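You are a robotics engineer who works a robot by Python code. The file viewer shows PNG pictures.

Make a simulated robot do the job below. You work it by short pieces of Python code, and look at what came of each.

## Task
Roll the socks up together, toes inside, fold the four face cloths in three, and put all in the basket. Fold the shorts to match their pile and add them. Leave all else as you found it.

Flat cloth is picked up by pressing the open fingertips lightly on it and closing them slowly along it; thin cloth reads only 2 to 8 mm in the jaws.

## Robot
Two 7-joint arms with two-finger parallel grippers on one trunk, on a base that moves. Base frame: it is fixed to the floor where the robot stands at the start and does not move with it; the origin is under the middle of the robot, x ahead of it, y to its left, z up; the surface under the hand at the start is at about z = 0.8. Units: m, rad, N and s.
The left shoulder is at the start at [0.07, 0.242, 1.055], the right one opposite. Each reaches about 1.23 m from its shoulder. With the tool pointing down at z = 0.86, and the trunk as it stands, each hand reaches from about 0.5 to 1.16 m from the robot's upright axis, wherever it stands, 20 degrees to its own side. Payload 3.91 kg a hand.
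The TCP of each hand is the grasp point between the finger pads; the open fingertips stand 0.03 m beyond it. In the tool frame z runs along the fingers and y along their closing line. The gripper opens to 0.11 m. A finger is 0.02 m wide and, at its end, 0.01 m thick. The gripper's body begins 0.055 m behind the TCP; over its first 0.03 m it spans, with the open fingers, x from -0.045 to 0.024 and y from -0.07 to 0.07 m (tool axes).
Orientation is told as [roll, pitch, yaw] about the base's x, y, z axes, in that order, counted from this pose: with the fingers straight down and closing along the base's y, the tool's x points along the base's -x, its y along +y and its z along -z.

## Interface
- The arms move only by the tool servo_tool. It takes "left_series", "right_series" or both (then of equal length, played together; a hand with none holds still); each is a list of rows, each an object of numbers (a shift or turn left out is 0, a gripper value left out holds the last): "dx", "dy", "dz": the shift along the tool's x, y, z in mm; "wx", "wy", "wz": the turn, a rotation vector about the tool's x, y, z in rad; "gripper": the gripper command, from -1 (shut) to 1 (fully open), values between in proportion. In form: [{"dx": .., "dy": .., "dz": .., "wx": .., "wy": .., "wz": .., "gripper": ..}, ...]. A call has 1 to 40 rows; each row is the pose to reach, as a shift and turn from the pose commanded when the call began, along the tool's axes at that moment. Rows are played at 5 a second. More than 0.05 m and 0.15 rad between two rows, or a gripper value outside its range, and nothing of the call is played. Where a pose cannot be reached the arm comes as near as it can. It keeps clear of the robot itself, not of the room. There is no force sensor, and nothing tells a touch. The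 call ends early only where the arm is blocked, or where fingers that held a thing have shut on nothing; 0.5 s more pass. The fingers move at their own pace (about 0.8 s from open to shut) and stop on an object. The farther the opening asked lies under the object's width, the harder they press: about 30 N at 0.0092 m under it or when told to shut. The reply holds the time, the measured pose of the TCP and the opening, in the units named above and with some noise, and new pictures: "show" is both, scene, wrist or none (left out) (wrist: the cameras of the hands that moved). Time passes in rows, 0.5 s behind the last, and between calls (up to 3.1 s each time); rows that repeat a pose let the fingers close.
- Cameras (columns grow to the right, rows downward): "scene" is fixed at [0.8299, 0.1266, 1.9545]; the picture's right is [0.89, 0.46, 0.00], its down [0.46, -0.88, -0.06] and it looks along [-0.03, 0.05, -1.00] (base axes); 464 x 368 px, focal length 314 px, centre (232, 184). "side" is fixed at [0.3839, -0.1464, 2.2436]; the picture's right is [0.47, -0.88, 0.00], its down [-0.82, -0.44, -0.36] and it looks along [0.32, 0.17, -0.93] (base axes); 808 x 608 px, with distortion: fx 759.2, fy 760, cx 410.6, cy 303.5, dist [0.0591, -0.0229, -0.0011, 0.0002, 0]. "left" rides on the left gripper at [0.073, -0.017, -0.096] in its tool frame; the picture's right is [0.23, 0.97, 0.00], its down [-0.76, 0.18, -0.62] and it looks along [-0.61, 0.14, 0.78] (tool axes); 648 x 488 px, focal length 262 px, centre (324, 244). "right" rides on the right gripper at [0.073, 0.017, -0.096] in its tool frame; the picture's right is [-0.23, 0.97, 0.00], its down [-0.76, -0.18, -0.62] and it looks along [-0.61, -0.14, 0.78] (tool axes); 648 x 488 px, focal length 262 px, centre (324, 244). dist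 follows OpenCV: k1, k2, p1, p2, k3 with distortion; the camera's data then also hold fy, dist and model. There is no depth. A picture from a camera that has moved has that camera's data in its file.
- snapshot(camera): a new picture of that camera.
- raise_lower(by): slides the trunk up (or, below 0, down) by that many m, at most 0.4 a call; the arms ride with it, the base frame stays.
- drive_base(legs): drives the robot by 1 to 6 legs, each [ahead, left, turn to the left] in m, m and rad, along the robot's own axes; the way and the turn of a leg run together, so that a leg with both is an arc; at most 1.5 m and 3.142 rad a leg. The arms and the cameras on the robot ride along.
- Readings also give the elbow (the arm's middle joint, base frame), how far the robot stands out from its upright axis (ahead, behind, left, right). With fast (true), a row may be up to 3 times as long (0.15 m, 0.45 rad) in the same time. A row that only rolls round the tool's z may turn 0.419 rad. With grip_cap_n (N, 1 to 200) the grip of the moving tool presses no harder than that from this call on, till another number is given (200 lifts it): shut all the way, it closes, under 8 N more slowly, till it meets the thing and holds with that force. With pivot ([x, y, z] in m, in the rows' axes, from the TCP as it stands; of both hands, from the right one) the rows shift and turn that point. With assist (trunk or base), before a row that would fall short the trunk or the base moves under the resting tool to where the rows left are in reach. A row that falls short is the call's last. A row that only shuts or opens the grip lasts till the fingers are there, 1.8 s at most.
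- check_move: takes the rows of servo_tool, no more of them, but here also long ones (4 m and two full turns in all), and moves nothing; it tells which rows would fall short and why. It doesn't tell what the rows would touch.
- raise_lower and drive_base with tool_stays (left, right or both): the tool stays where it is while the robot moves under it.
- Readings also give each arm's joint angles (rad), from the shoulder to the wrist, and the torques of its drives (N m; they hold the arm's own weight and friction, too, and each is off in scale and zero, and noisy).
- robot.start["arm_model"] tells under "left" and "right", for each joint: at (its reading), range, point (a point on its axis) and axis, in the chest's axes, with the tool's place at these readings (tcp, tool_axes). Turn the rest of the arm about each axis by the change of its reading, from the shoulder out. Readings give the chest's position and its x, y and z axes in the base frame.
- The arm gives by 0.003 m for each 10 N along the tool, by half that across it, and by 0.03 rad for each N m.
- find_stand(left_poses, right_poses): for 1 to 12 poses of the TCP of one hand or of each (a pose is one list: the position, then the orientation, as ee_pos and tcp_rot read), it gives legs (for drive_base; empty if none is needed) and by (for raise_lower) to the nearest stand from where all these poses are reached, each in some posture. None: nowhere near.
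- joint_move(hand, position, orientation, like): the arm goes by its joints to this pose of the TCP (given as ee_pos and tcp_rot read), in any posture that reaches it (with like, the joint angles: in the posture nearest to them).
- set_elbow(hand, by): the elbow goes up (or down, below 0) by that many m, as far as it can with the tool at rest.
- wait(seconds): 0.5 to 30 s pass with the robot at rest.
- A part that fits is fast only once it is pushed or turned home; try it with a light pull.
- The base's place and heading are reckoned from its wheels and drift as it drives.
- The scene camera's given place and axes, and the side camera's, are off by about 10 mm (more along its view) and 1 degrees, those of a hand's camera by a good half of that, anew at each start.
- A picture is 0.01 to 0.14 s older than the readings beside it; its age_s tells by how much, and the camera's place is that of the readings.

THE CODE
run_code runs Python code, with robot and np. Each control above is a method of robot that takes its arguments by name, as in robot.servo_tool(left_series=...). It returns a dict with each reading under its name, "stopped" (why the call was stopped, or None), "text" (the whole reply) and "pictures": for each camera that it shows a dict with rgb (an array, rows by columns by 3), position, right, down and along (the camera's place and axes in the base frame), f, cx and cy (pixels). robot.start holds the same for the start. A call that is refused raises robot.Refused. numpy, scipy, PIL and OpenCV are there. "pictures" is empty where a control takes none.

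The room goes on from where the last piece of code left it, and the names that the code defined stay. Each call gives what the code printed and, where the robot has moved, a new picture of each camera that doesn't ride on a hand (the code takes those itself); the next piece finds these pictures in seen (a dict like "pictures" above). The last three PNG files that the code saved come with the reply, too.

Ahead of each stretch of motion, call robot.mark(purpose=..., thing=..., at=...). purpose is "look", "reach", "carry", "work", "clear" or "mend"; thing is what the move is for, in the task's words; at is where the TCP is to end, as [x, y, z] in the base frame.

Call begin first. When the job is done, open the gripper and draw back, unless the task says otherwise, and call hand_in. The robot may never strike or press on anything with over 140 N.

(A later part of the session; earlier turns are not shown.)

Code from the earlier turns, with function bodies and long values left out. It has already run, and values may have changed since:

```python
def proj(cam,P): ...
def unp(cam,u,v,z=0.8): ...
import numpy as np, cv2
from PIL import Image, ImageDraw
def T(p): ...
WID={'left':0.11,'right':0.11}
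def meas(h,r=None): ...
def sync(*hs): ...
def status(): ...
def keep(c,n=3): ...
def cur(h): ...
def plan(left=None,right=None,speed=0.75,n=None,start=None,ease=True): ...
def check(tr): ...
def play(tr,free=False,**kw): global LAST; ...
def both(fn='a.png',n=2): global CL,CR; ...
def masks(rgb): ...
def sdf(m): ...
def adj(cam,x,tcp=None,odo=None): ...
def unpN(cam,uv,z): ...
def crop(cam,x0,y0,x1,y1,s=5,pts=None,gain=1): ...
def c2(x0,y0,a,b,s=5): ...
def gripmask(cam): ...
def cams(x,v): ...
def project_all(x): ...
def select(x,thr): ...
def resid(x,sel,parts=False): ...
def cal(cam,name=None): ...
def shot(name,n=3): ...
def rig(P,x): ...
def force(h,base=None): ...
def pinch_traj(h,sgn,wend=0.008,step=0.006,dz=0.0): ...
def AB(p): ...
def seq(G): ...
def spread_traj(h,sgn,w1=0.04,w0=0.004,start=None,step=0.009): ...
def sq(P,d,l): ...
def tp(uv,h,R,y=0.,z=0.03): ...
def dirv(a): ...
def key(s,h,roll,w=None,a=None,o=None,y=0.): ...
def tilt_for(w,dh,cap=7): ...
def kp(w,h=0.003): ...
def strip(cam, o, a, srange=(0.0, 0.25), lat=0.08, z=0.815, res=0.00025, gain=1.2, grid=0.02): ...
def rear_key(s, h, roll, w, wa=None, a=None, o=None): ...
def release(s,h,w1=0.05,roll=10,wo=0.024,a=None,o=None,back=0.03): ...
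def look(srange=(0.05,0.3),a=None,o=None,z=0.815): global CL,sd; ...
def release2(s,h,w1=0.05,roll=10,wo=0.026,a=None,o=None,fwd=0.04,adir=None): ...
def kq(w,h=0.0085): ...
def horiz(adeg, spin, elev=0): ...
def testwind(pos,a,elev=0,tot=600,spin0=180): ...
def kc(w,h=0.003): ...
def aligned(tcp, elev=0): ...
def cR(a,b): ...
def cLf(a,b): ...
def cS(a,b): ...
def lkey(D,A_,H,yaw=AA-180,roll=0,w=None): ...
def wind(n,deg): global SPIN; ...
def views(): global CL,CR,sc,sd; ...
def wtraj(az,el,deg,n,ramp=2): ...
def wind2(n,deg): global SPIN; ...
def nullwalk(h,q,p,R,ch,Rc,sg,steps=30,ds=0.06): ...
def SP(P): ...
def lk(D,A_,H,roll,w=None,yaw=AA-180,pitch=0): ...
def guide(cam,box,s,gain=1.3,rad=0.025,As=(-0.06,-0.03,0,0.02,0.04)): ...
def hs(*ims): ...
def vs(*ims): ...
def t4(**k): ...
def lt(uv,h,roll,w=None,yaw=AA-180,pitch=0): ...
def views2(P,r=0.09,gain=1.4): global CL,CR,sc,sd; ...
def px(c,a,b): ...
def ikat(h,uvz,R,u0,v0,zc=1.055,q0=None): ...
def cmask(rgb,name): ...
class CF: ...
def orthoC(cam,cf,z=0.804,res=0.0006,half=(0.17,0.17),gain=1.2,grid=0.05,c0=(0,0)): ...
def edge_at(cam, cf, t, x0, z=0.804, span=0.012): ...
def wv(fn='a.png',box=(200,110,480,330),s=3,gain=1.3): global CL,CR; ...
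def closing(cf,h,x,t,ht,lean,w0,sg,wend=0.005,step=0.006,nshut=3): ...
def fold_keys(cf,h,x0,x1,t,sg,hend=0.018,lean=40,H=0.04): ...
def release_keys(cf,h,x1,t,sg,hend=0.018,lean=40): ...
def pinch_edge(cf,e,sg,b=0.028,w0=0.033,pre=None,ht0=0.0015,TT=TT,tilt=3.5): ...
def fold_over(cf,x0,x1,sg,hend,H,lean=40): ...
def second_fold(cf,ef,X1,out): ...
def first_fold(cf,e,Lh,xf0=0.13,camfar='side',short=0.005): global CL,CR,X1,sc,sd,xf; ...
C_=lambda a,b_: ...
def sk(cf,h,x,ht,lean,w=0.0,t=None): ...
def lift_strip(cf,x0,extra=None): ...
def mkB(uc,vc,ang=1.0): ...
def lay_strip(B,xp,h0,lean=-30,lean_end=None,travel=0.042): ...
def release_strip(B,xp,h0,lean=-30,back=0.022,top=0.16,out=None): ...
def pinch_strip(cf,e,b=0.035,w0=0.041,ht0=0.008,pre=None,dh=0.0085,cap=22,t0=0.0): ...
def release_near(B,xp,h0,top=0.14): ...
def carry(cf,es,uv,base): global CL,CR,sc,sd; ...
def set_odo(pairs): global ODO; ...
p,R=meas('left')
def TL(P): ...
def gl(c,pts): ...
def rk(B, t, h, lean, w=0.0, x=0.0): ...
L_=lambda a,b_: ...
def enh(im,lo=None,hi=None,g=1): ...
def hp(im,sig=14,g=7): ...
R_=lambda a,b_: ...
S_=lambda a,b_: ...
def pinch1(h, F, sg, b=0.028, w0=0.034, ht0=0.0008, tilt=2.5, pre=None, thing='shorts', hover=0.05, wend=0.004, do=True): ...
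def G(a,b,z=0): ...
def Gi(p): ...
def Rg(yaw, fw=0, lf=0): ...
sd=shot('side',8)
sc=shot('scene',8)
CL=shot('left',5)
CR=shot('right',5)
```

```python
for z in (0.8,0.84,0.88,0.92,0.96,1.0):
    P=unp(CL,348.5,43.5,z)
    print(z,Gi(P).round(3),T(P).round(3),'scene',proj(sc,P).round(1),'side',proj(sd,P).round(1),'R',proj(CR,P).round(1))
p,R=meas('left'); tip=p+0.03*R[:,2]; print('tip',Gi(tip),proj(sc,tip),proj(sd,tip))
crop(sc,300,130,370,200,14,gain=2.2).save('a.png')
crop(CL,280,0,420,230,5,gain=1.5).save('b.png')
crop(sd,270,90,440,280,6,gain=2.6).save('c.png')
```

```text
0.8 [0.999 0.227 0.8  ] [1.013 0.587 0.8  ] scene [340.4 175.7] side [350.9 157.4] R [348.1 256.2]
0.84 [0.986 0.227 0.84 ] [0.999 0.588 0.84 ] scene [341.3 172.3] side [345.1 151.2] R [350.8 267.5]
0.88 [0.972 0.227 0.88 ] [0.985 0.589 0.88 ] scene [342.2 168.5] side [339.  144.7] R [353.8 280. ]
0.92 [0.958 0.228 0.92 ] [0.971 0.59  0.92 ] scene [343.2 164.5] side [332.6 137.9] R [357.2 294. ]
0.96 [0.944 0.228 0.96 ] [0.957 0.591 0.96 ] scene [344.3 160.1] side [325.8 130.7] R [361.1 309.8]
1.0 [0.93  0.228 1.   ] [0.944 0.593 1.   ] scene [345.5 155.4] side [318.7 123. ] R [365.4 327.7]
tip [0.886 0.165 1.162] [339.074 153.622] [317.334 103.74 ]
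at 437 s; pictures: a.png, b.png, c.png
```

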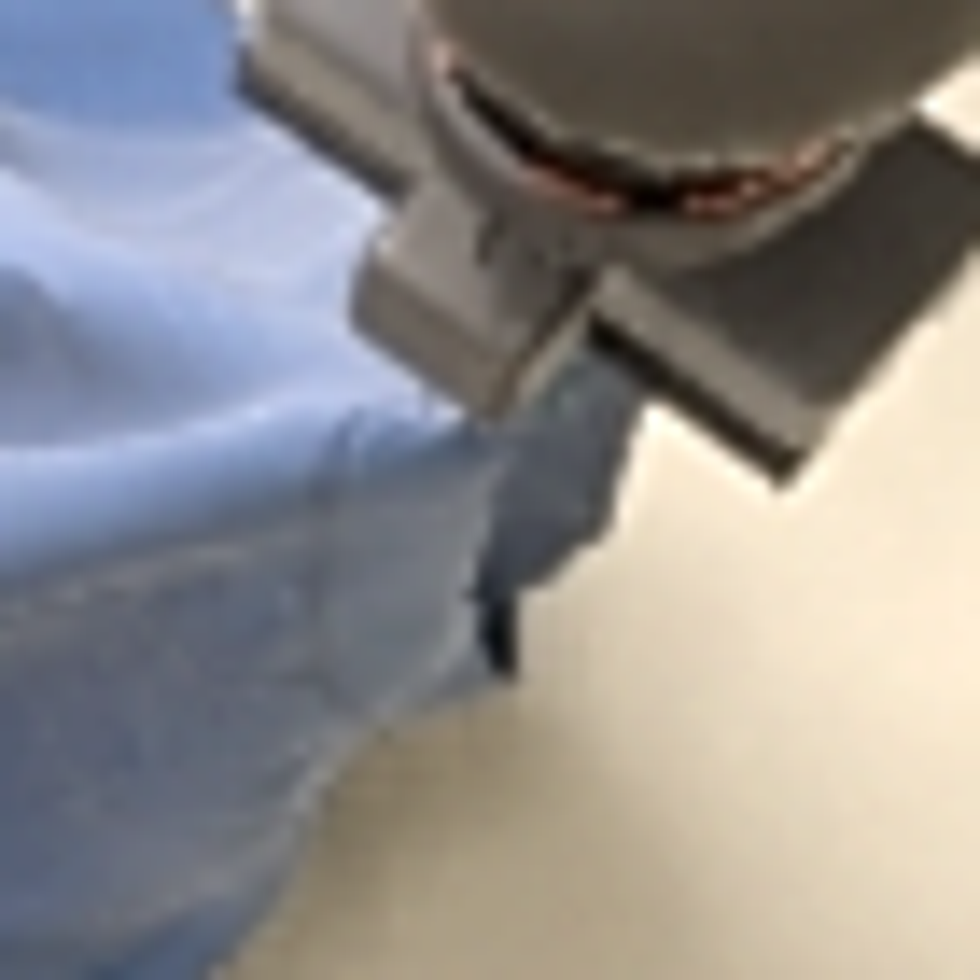

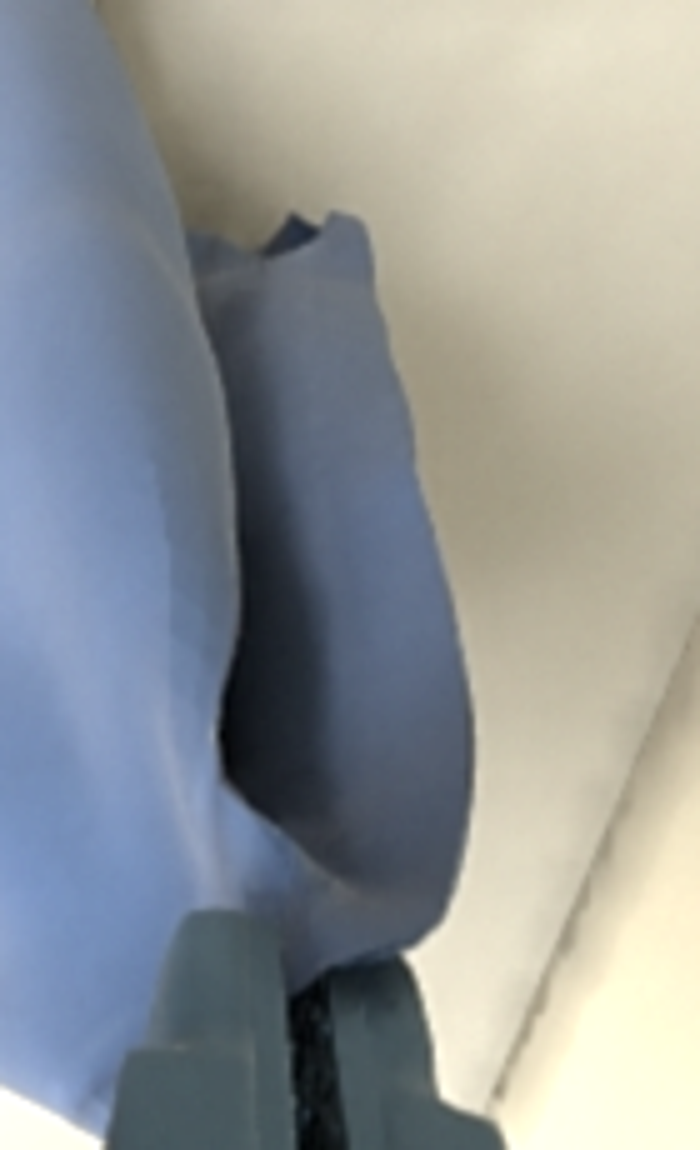

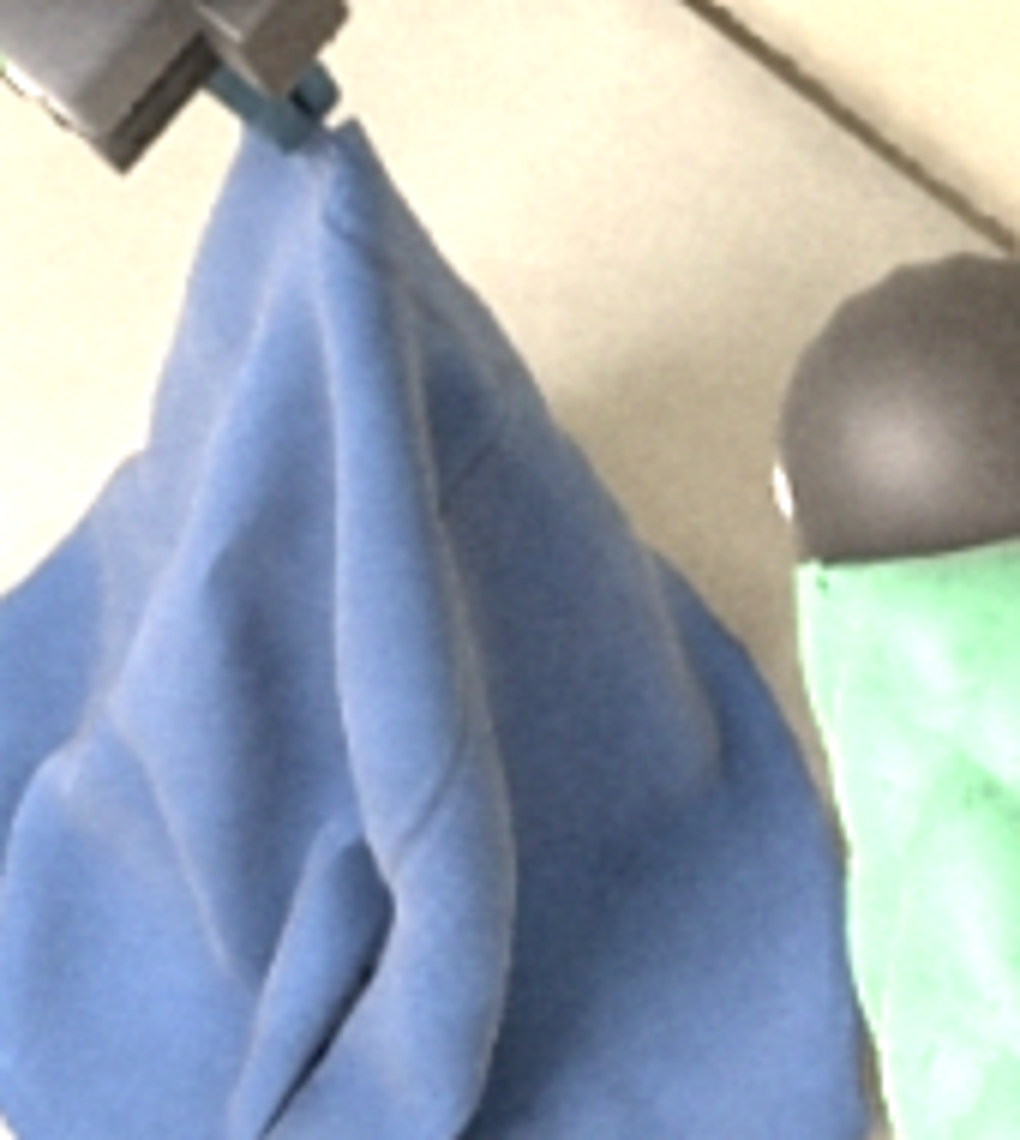

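```python
sd=shot('side',30); sc=shot('scene',30)
a=crop(sd,235,90,425,350,4,gain=1)
hs(enh(a),hp(a,8,10)).save('a.png')
b=crop(sc,215,105,360,225,7,gain=1)
vs(enh(b),hp(b,12,8)).save('b.png')
CL=shot('left',8)
c=crop(CL,90,0,400,240,4,gain=1); enh(c).save('c.png')
```

```text
at 437 s; pictures: a.png, b.png, c.png
```

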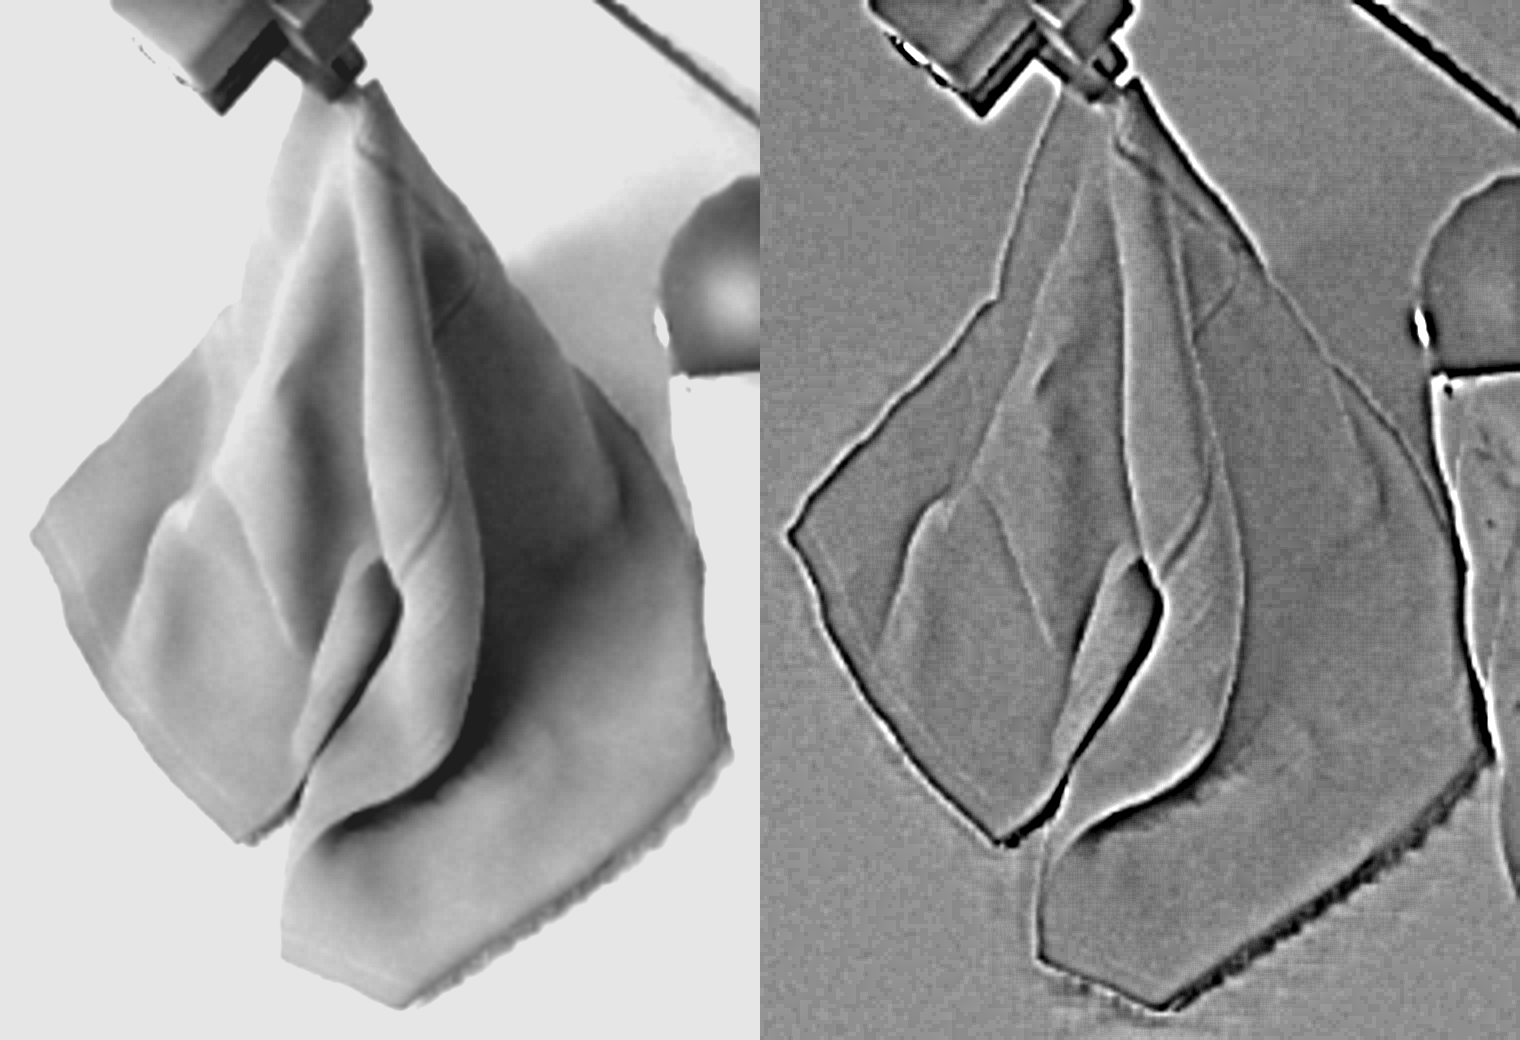

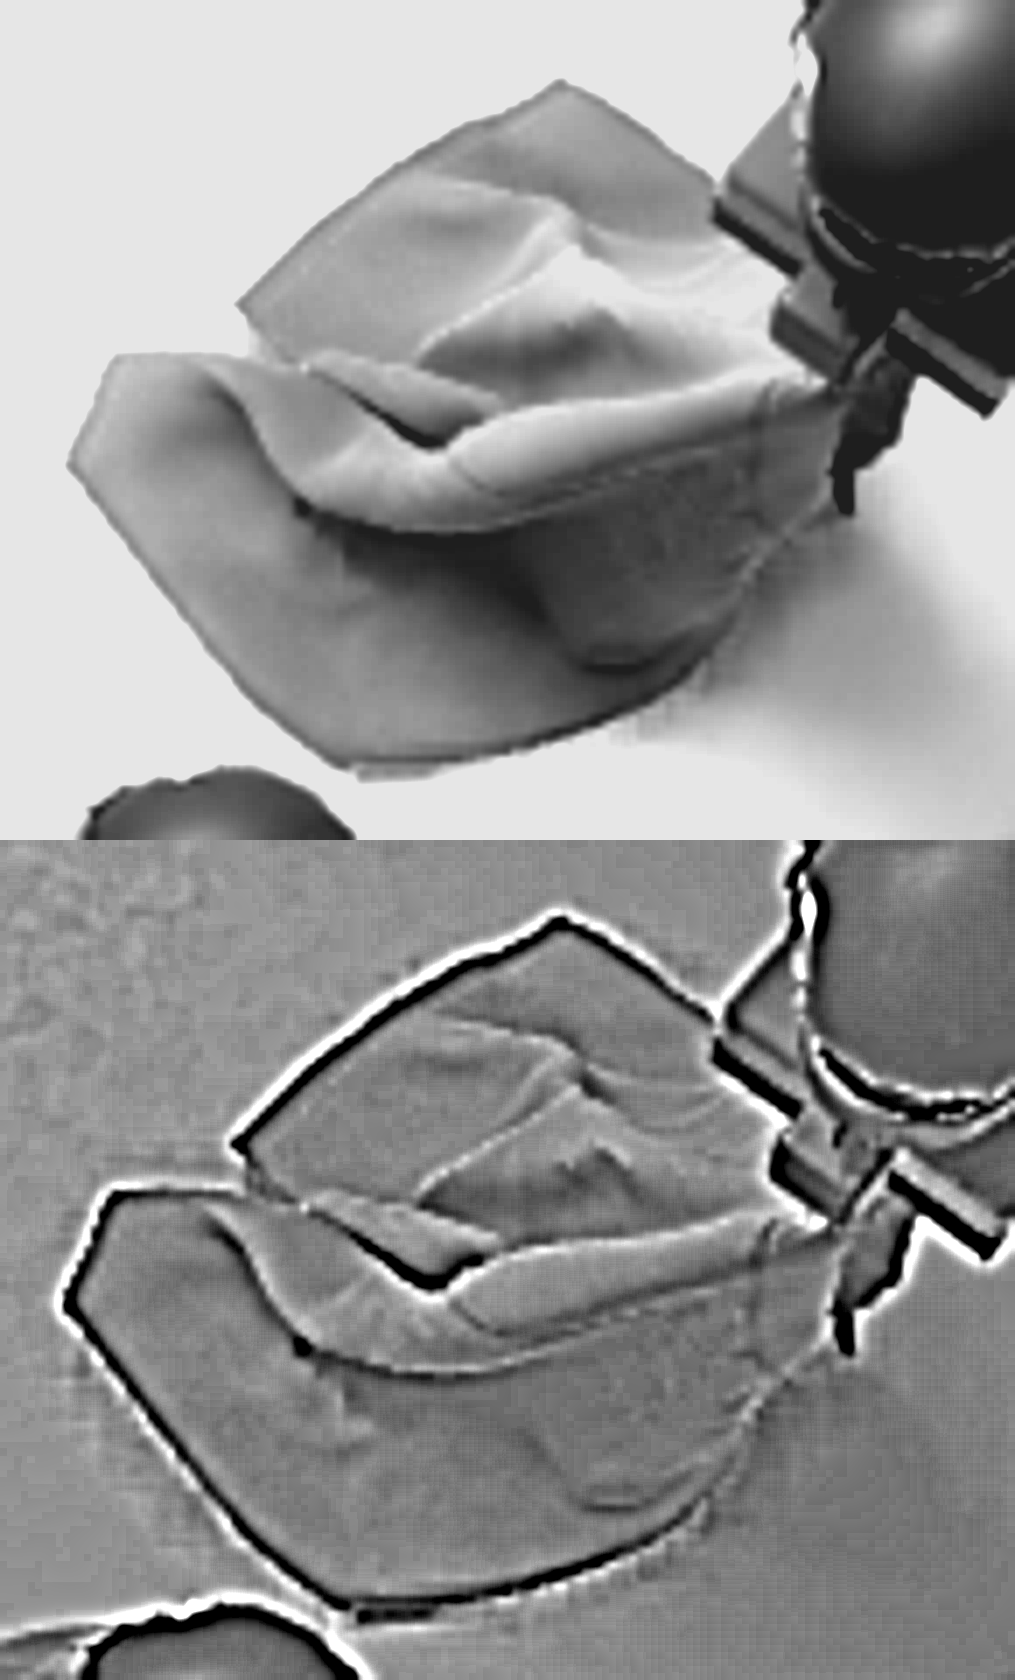

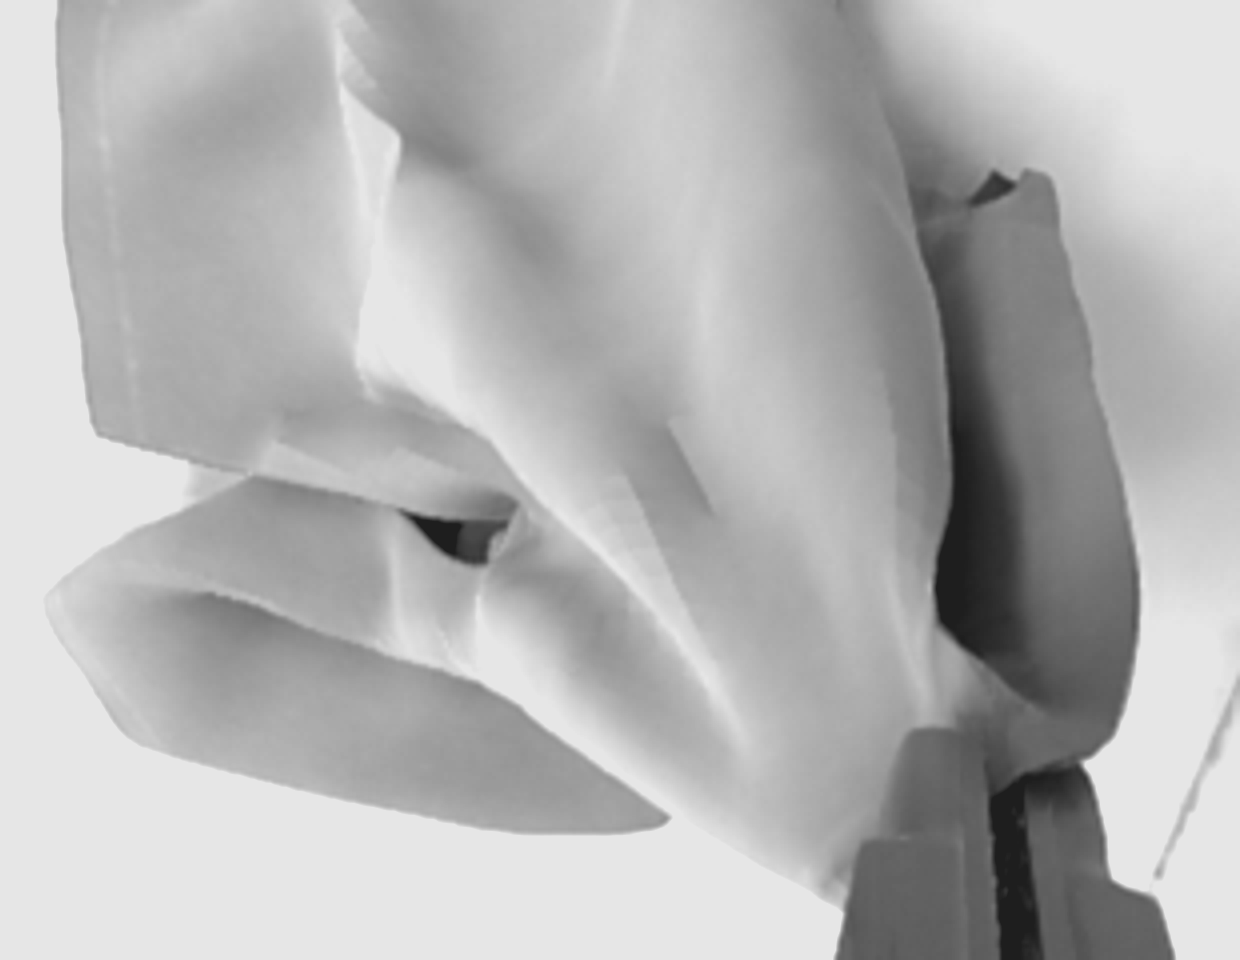

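```python
robot.mark(purpose='mend',thing='shorts',at=G(0.80,0.2,1.43).tolist())
LAST=robot.raise_lower(by=0.2,tool_stays='right'); sync(); WID['left']=0; WID['right']=0; status()
tr=plan(left=[(G(0.80,0.20,1.43),Rg(-90,0),0)],right=[(G(0.82,-0.14,1.19),Rg(90,0,60),0.07)],speed=0.75)
print(len(tr['left'])); r=check(tr)
if 'every row' in r['text']:
    play(tr); status(); print(LAST['right_elbow'],LAST['left_elbow'])
CL=shot('left',3);CR=shot('right',3)
hs(Image.fromarray(CL['rgb']),Image.fromarray(CR['rgb'])).save('b.png')
```

```text
left T [0.888 0.533 1.39 ] err mm [0. 0. 0.] rot err [0. 0. 0.] w 0.0027 q [ 2.12  0.6  -1.77  1.48  1.8  -1.55 -0.71]
right T [0.868 0.234 1.189] err mm [0. 0. 0.] rot err [0. 0. 0.] w 0.0 q [ 1.94  0.62 -1.85  1.64  1.63 -1.35 -0.56]
clock 440.1 stopped None chest [0.013 0.432 1.255]
10
every row is in reach
left T [0.811 0.575 1.43 ] err mm [-1.2  1.7  0.2] rot err [ 0.001  0.002 -0.002] w 0.0027 q [ 2.16  0.66 -1.73  1.52  2.02 -1.79 -0.7 ]
right T [0.808 0.235 1.191] err mm [-0.5  2.   1.4] rot err [0.001 0.002 0.001] w 0.07 q [ 1.52  0.89 -1.43  1.71  2.36 -0.96 -0.99]
clock 443.4 stopped None chest [0.013 0.432 1.255]
[0.325, -0.323, 1.243] [0.695, 0.805, 1.5]
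at 444 s; pictures: scene, side, b.png
```

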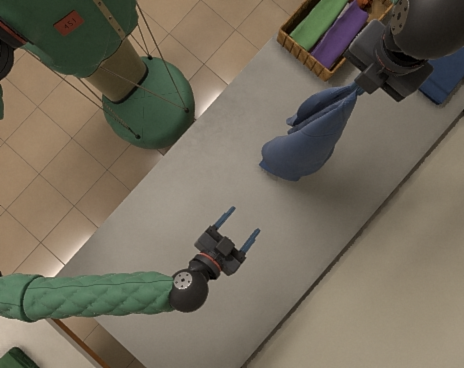

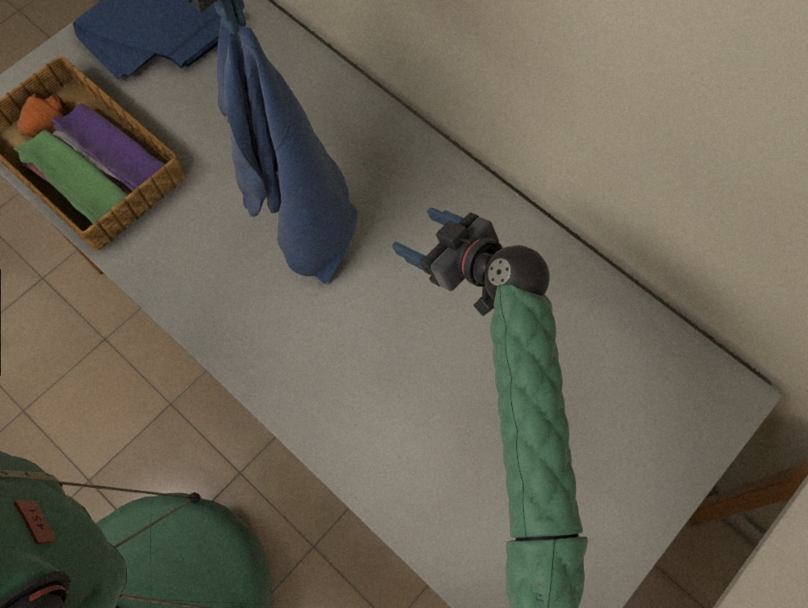

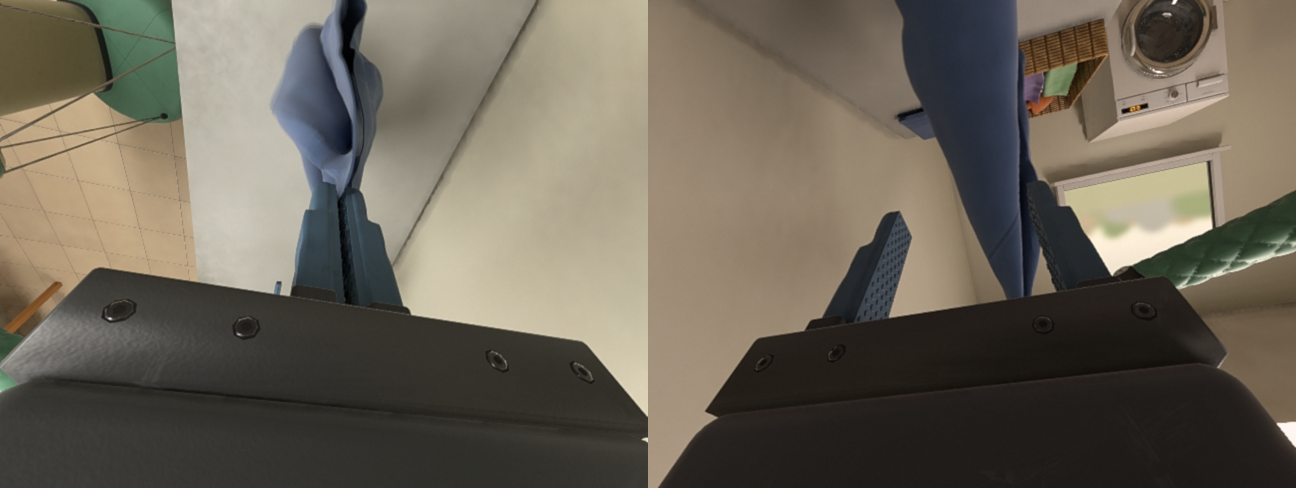

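```python
sd=shot('side',20); sc=shot('scene',20); CL=shot('left',8);CR=shot('right',8)
a=crop(sd,195,0,375,295,4,gain=1); b=crop(sc,250,70,380,190,6,gain=1)
hs(enh(a),enh(b)).save('a.png')
c=crop(CL,250,0,410,220,5,gain=1.7)
hs(c,enh(c)).save('b.png')
d=crop(CR,230,0,420,310,4,gain=2.2).rotate(180); hs(d,enh(crop(CR,230,0,420,310,4,gain=1)).rotate(180)).save('c.png')
```

```text
at 446 s; pictures: a.png, b.png, c.png
```

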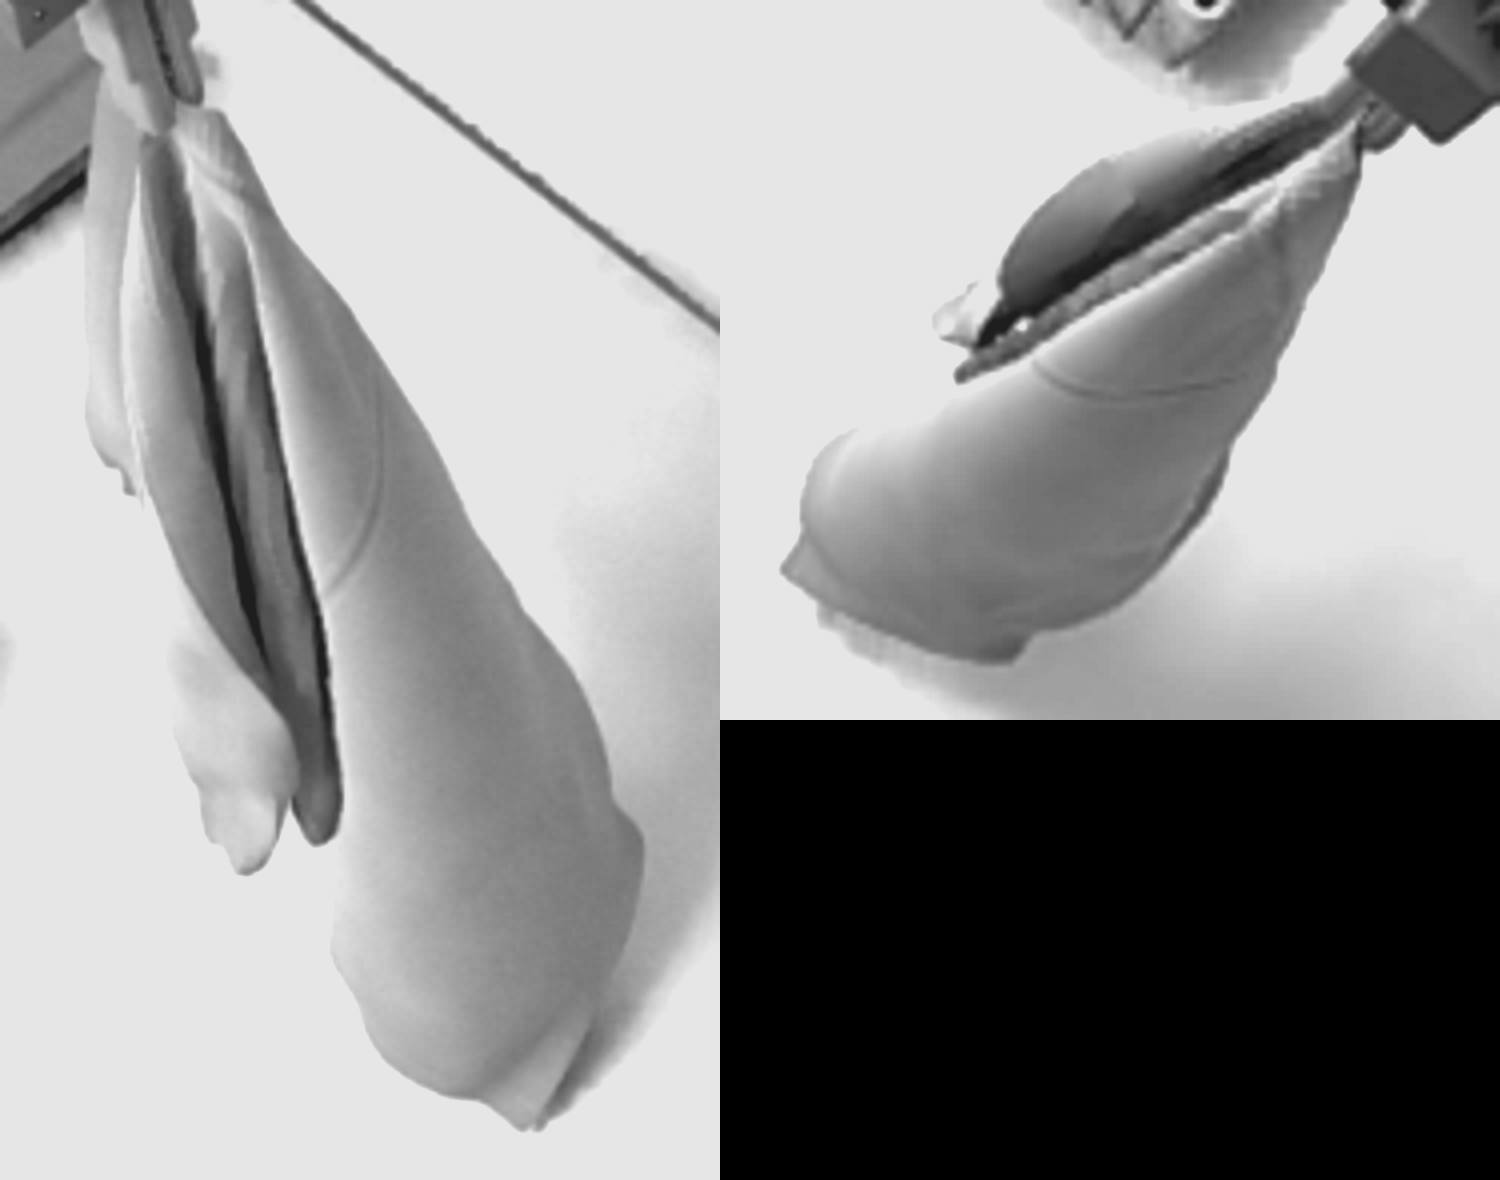

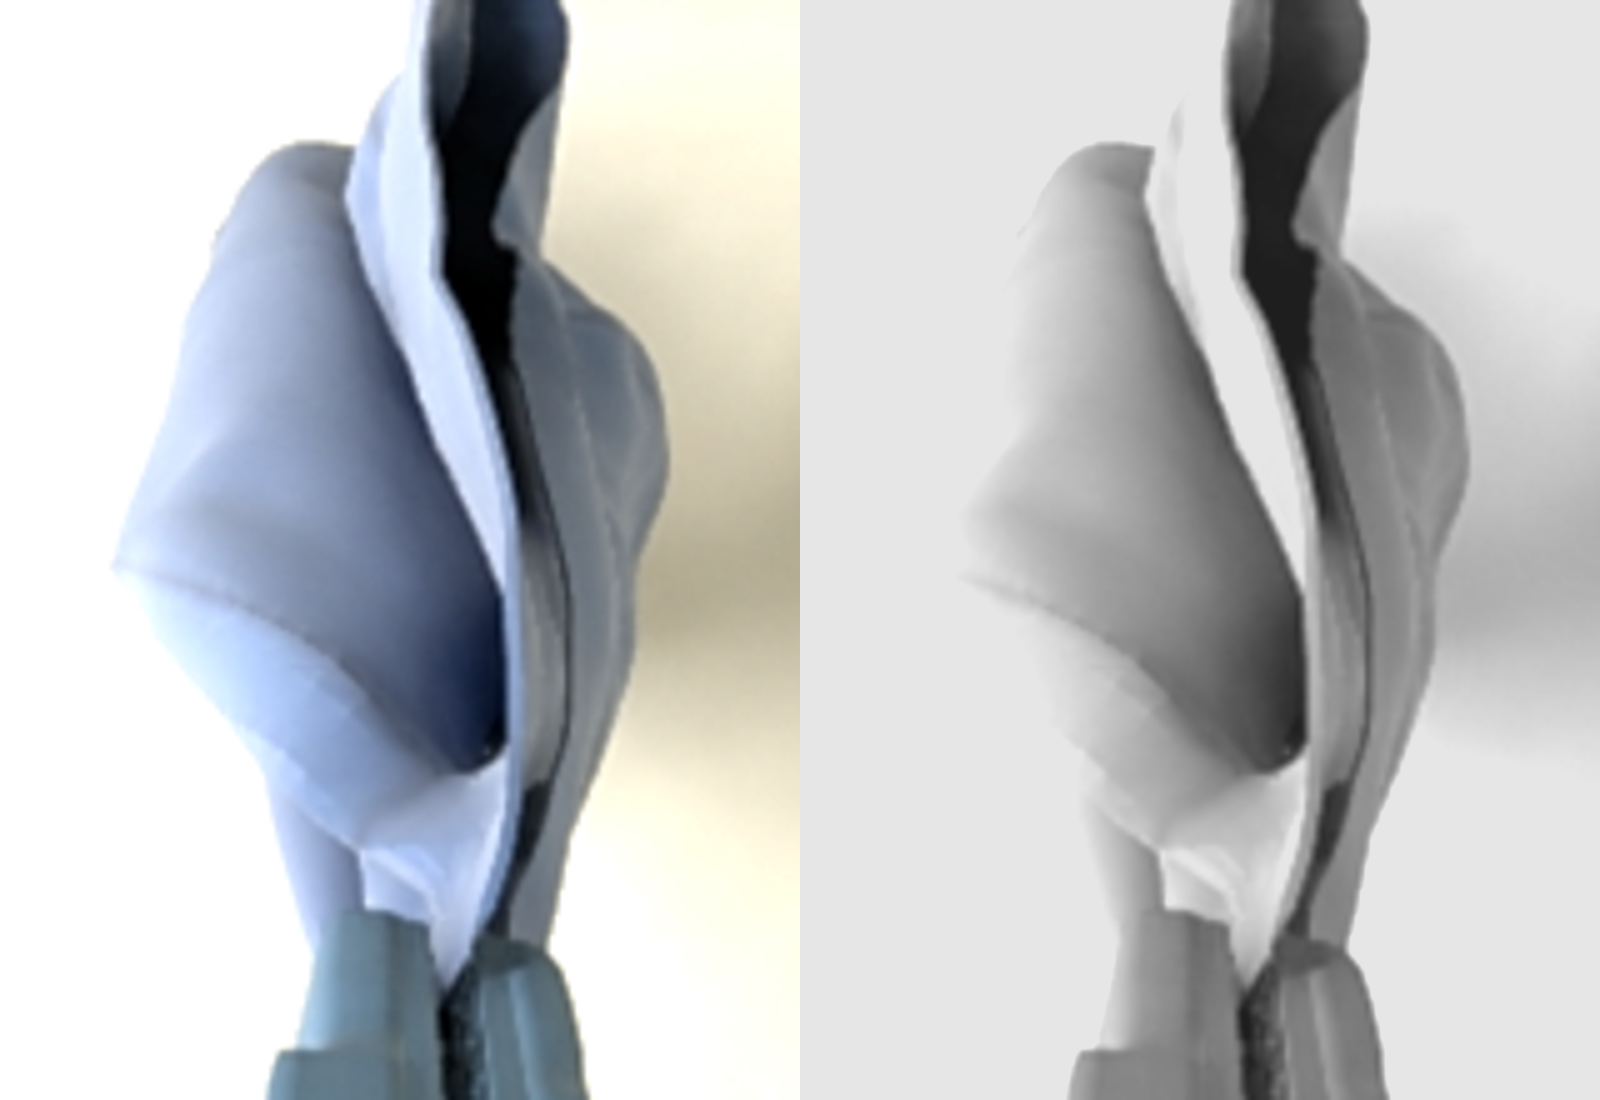

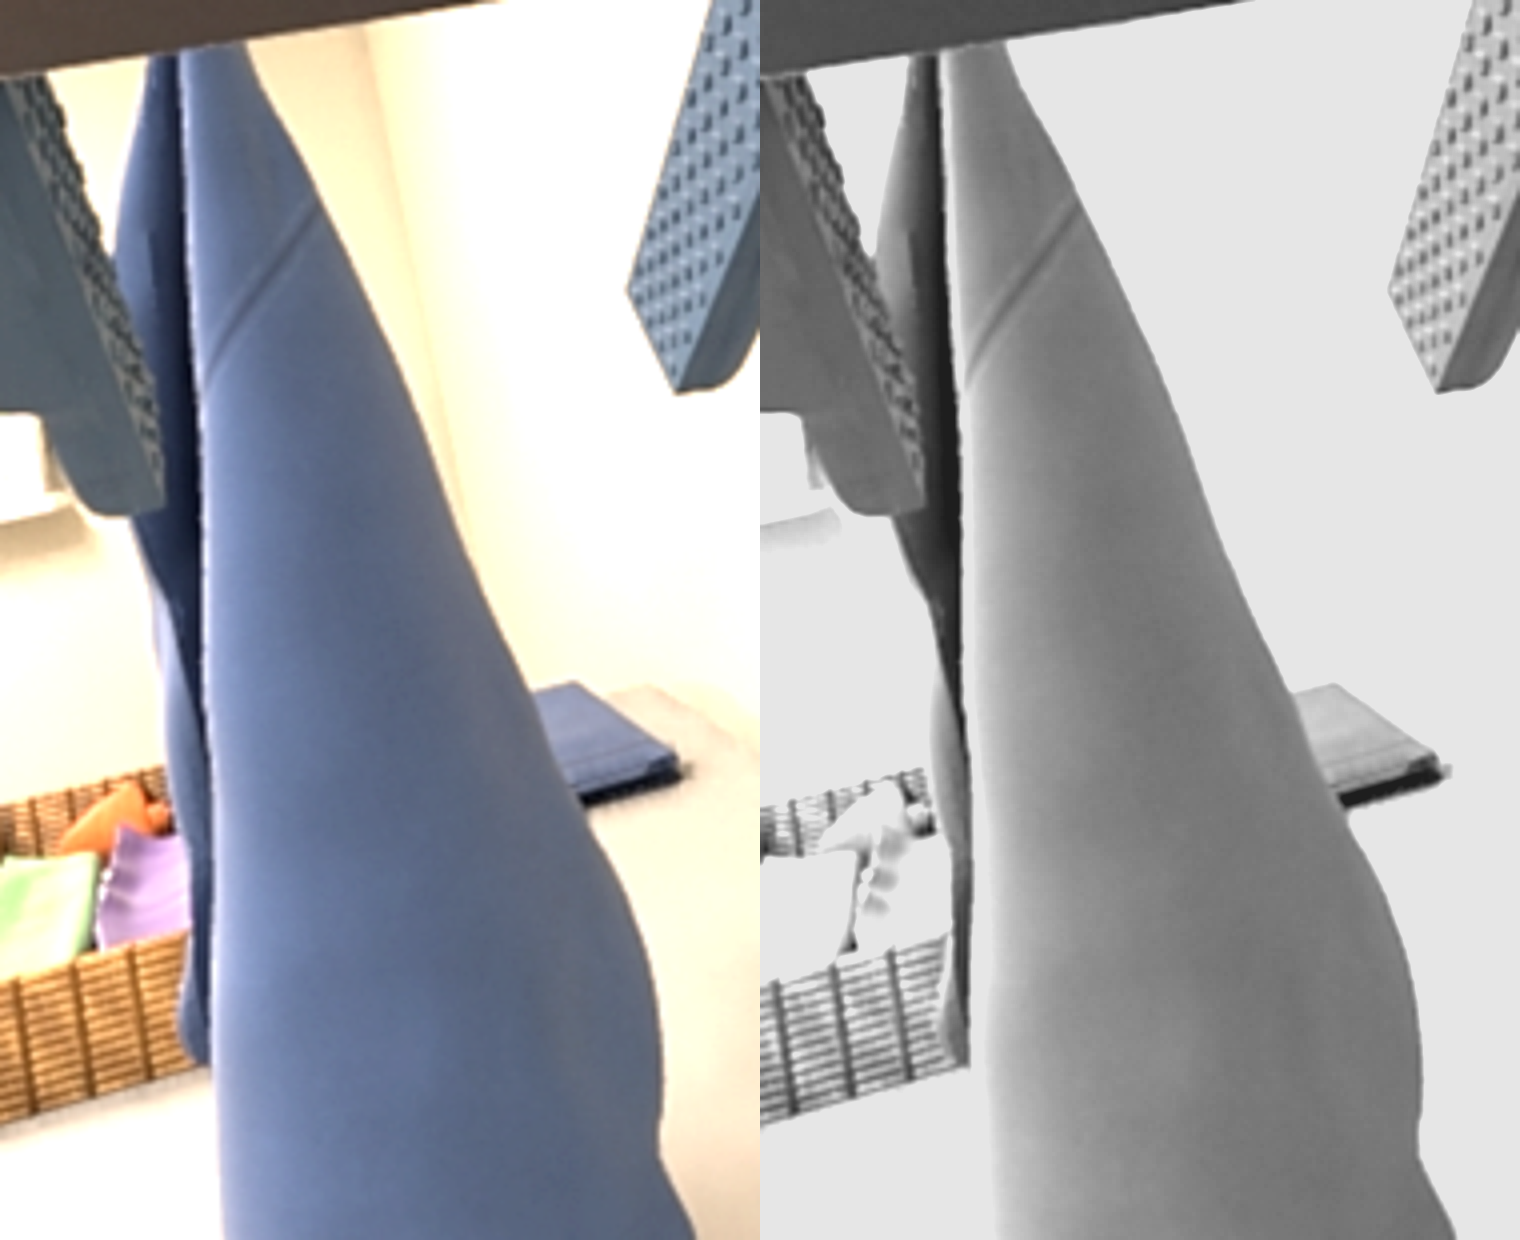

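```python
p,R=meas('left'); tip=p+0.03*R[:,2]; print('tip',Gi(tip).round(3),'cam',Gi(CL['position']).round(3),'side',Gi(sd['position']).round(3),'scene',Gi(sc['position']).round(3))
for nm,(u,v) in dict(end=c2(195,0,130,495,4),bulge=c2(195,0,88,410,4)).items():
    for z in (1.25,1.2,1.15,1.1,1.05,1.0):
        P=unp(sd,u,v,z); print(nm,z,Gi(P).round(3),'L',proj(CL,P).round(0),'sc',proj(sc,P).round(0),'len',round(np.linalg.norm(P-tip),3))
CL=shot('left',30)
c=crop(CL,290,0,400,210,7,gain=1)
hs(enh(c),hp(c,10,8)).save('b.png')
a=crop(sd,200,0,290,150,8,gain=1)
hs(enh(a,30,110),hp(a,10,10)).save('a.png')
```

```text
tip [0.799 0.202 1.4  ] cam [0.778 0.266 1.519] side [ 0.4   -0.469  2.236] scene [ 0.763 -0.1    1.953]
end 1.25 [0.728 0.19  1.25 ] L [256. 117.] sc [306.  94.] len 0.166
end 1.2 [0.745 0.223 1.2  ] L [285.  75.] sc [315.  96.] len 0.208
end 1.15 [0.762 0.256 1.15 ] L [309.  39.] sc [323.  97.] len 0.259
end 1.1 [0.778 0.29  1.1  ] L [331.   8.] sc [331.  98.] len 0.314
end 1.05 [0.795 0.323 1.05 ] L [349. -20.] sc [337.  98.] len 0.371
end 1.0 [0.811 0.357 1.   ] L [366. -44.] sc [343.  99.] len 0.429
bulge 1.25 [0.744 0.229 1.25 ] L [278.  74.] sc [323.  86.] len 0.162
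bulge 1.2 [0.761 0.265 1.2  ] L [308.  29.] sc [332.  87.] len 0.213
bulge 1.15 [0.779 0.3   1.15 ] L [334.  -9.] sc [339.  88.] len 0.27
bulge 1.1 [0.796 0.336 1.1  ] L [357. -42.] sc [347.  89.] len 0.329
bulge 1.05 [0.814 0.371 1.05 ] L [377. -71.] sc [353.  90.] len 0.389
bulge 1.0 [0.831 0.406 1.   ] L [394. -96.] sc [358.  91.] len 0.451
at 446 s; pictures: b.png, a.png
```

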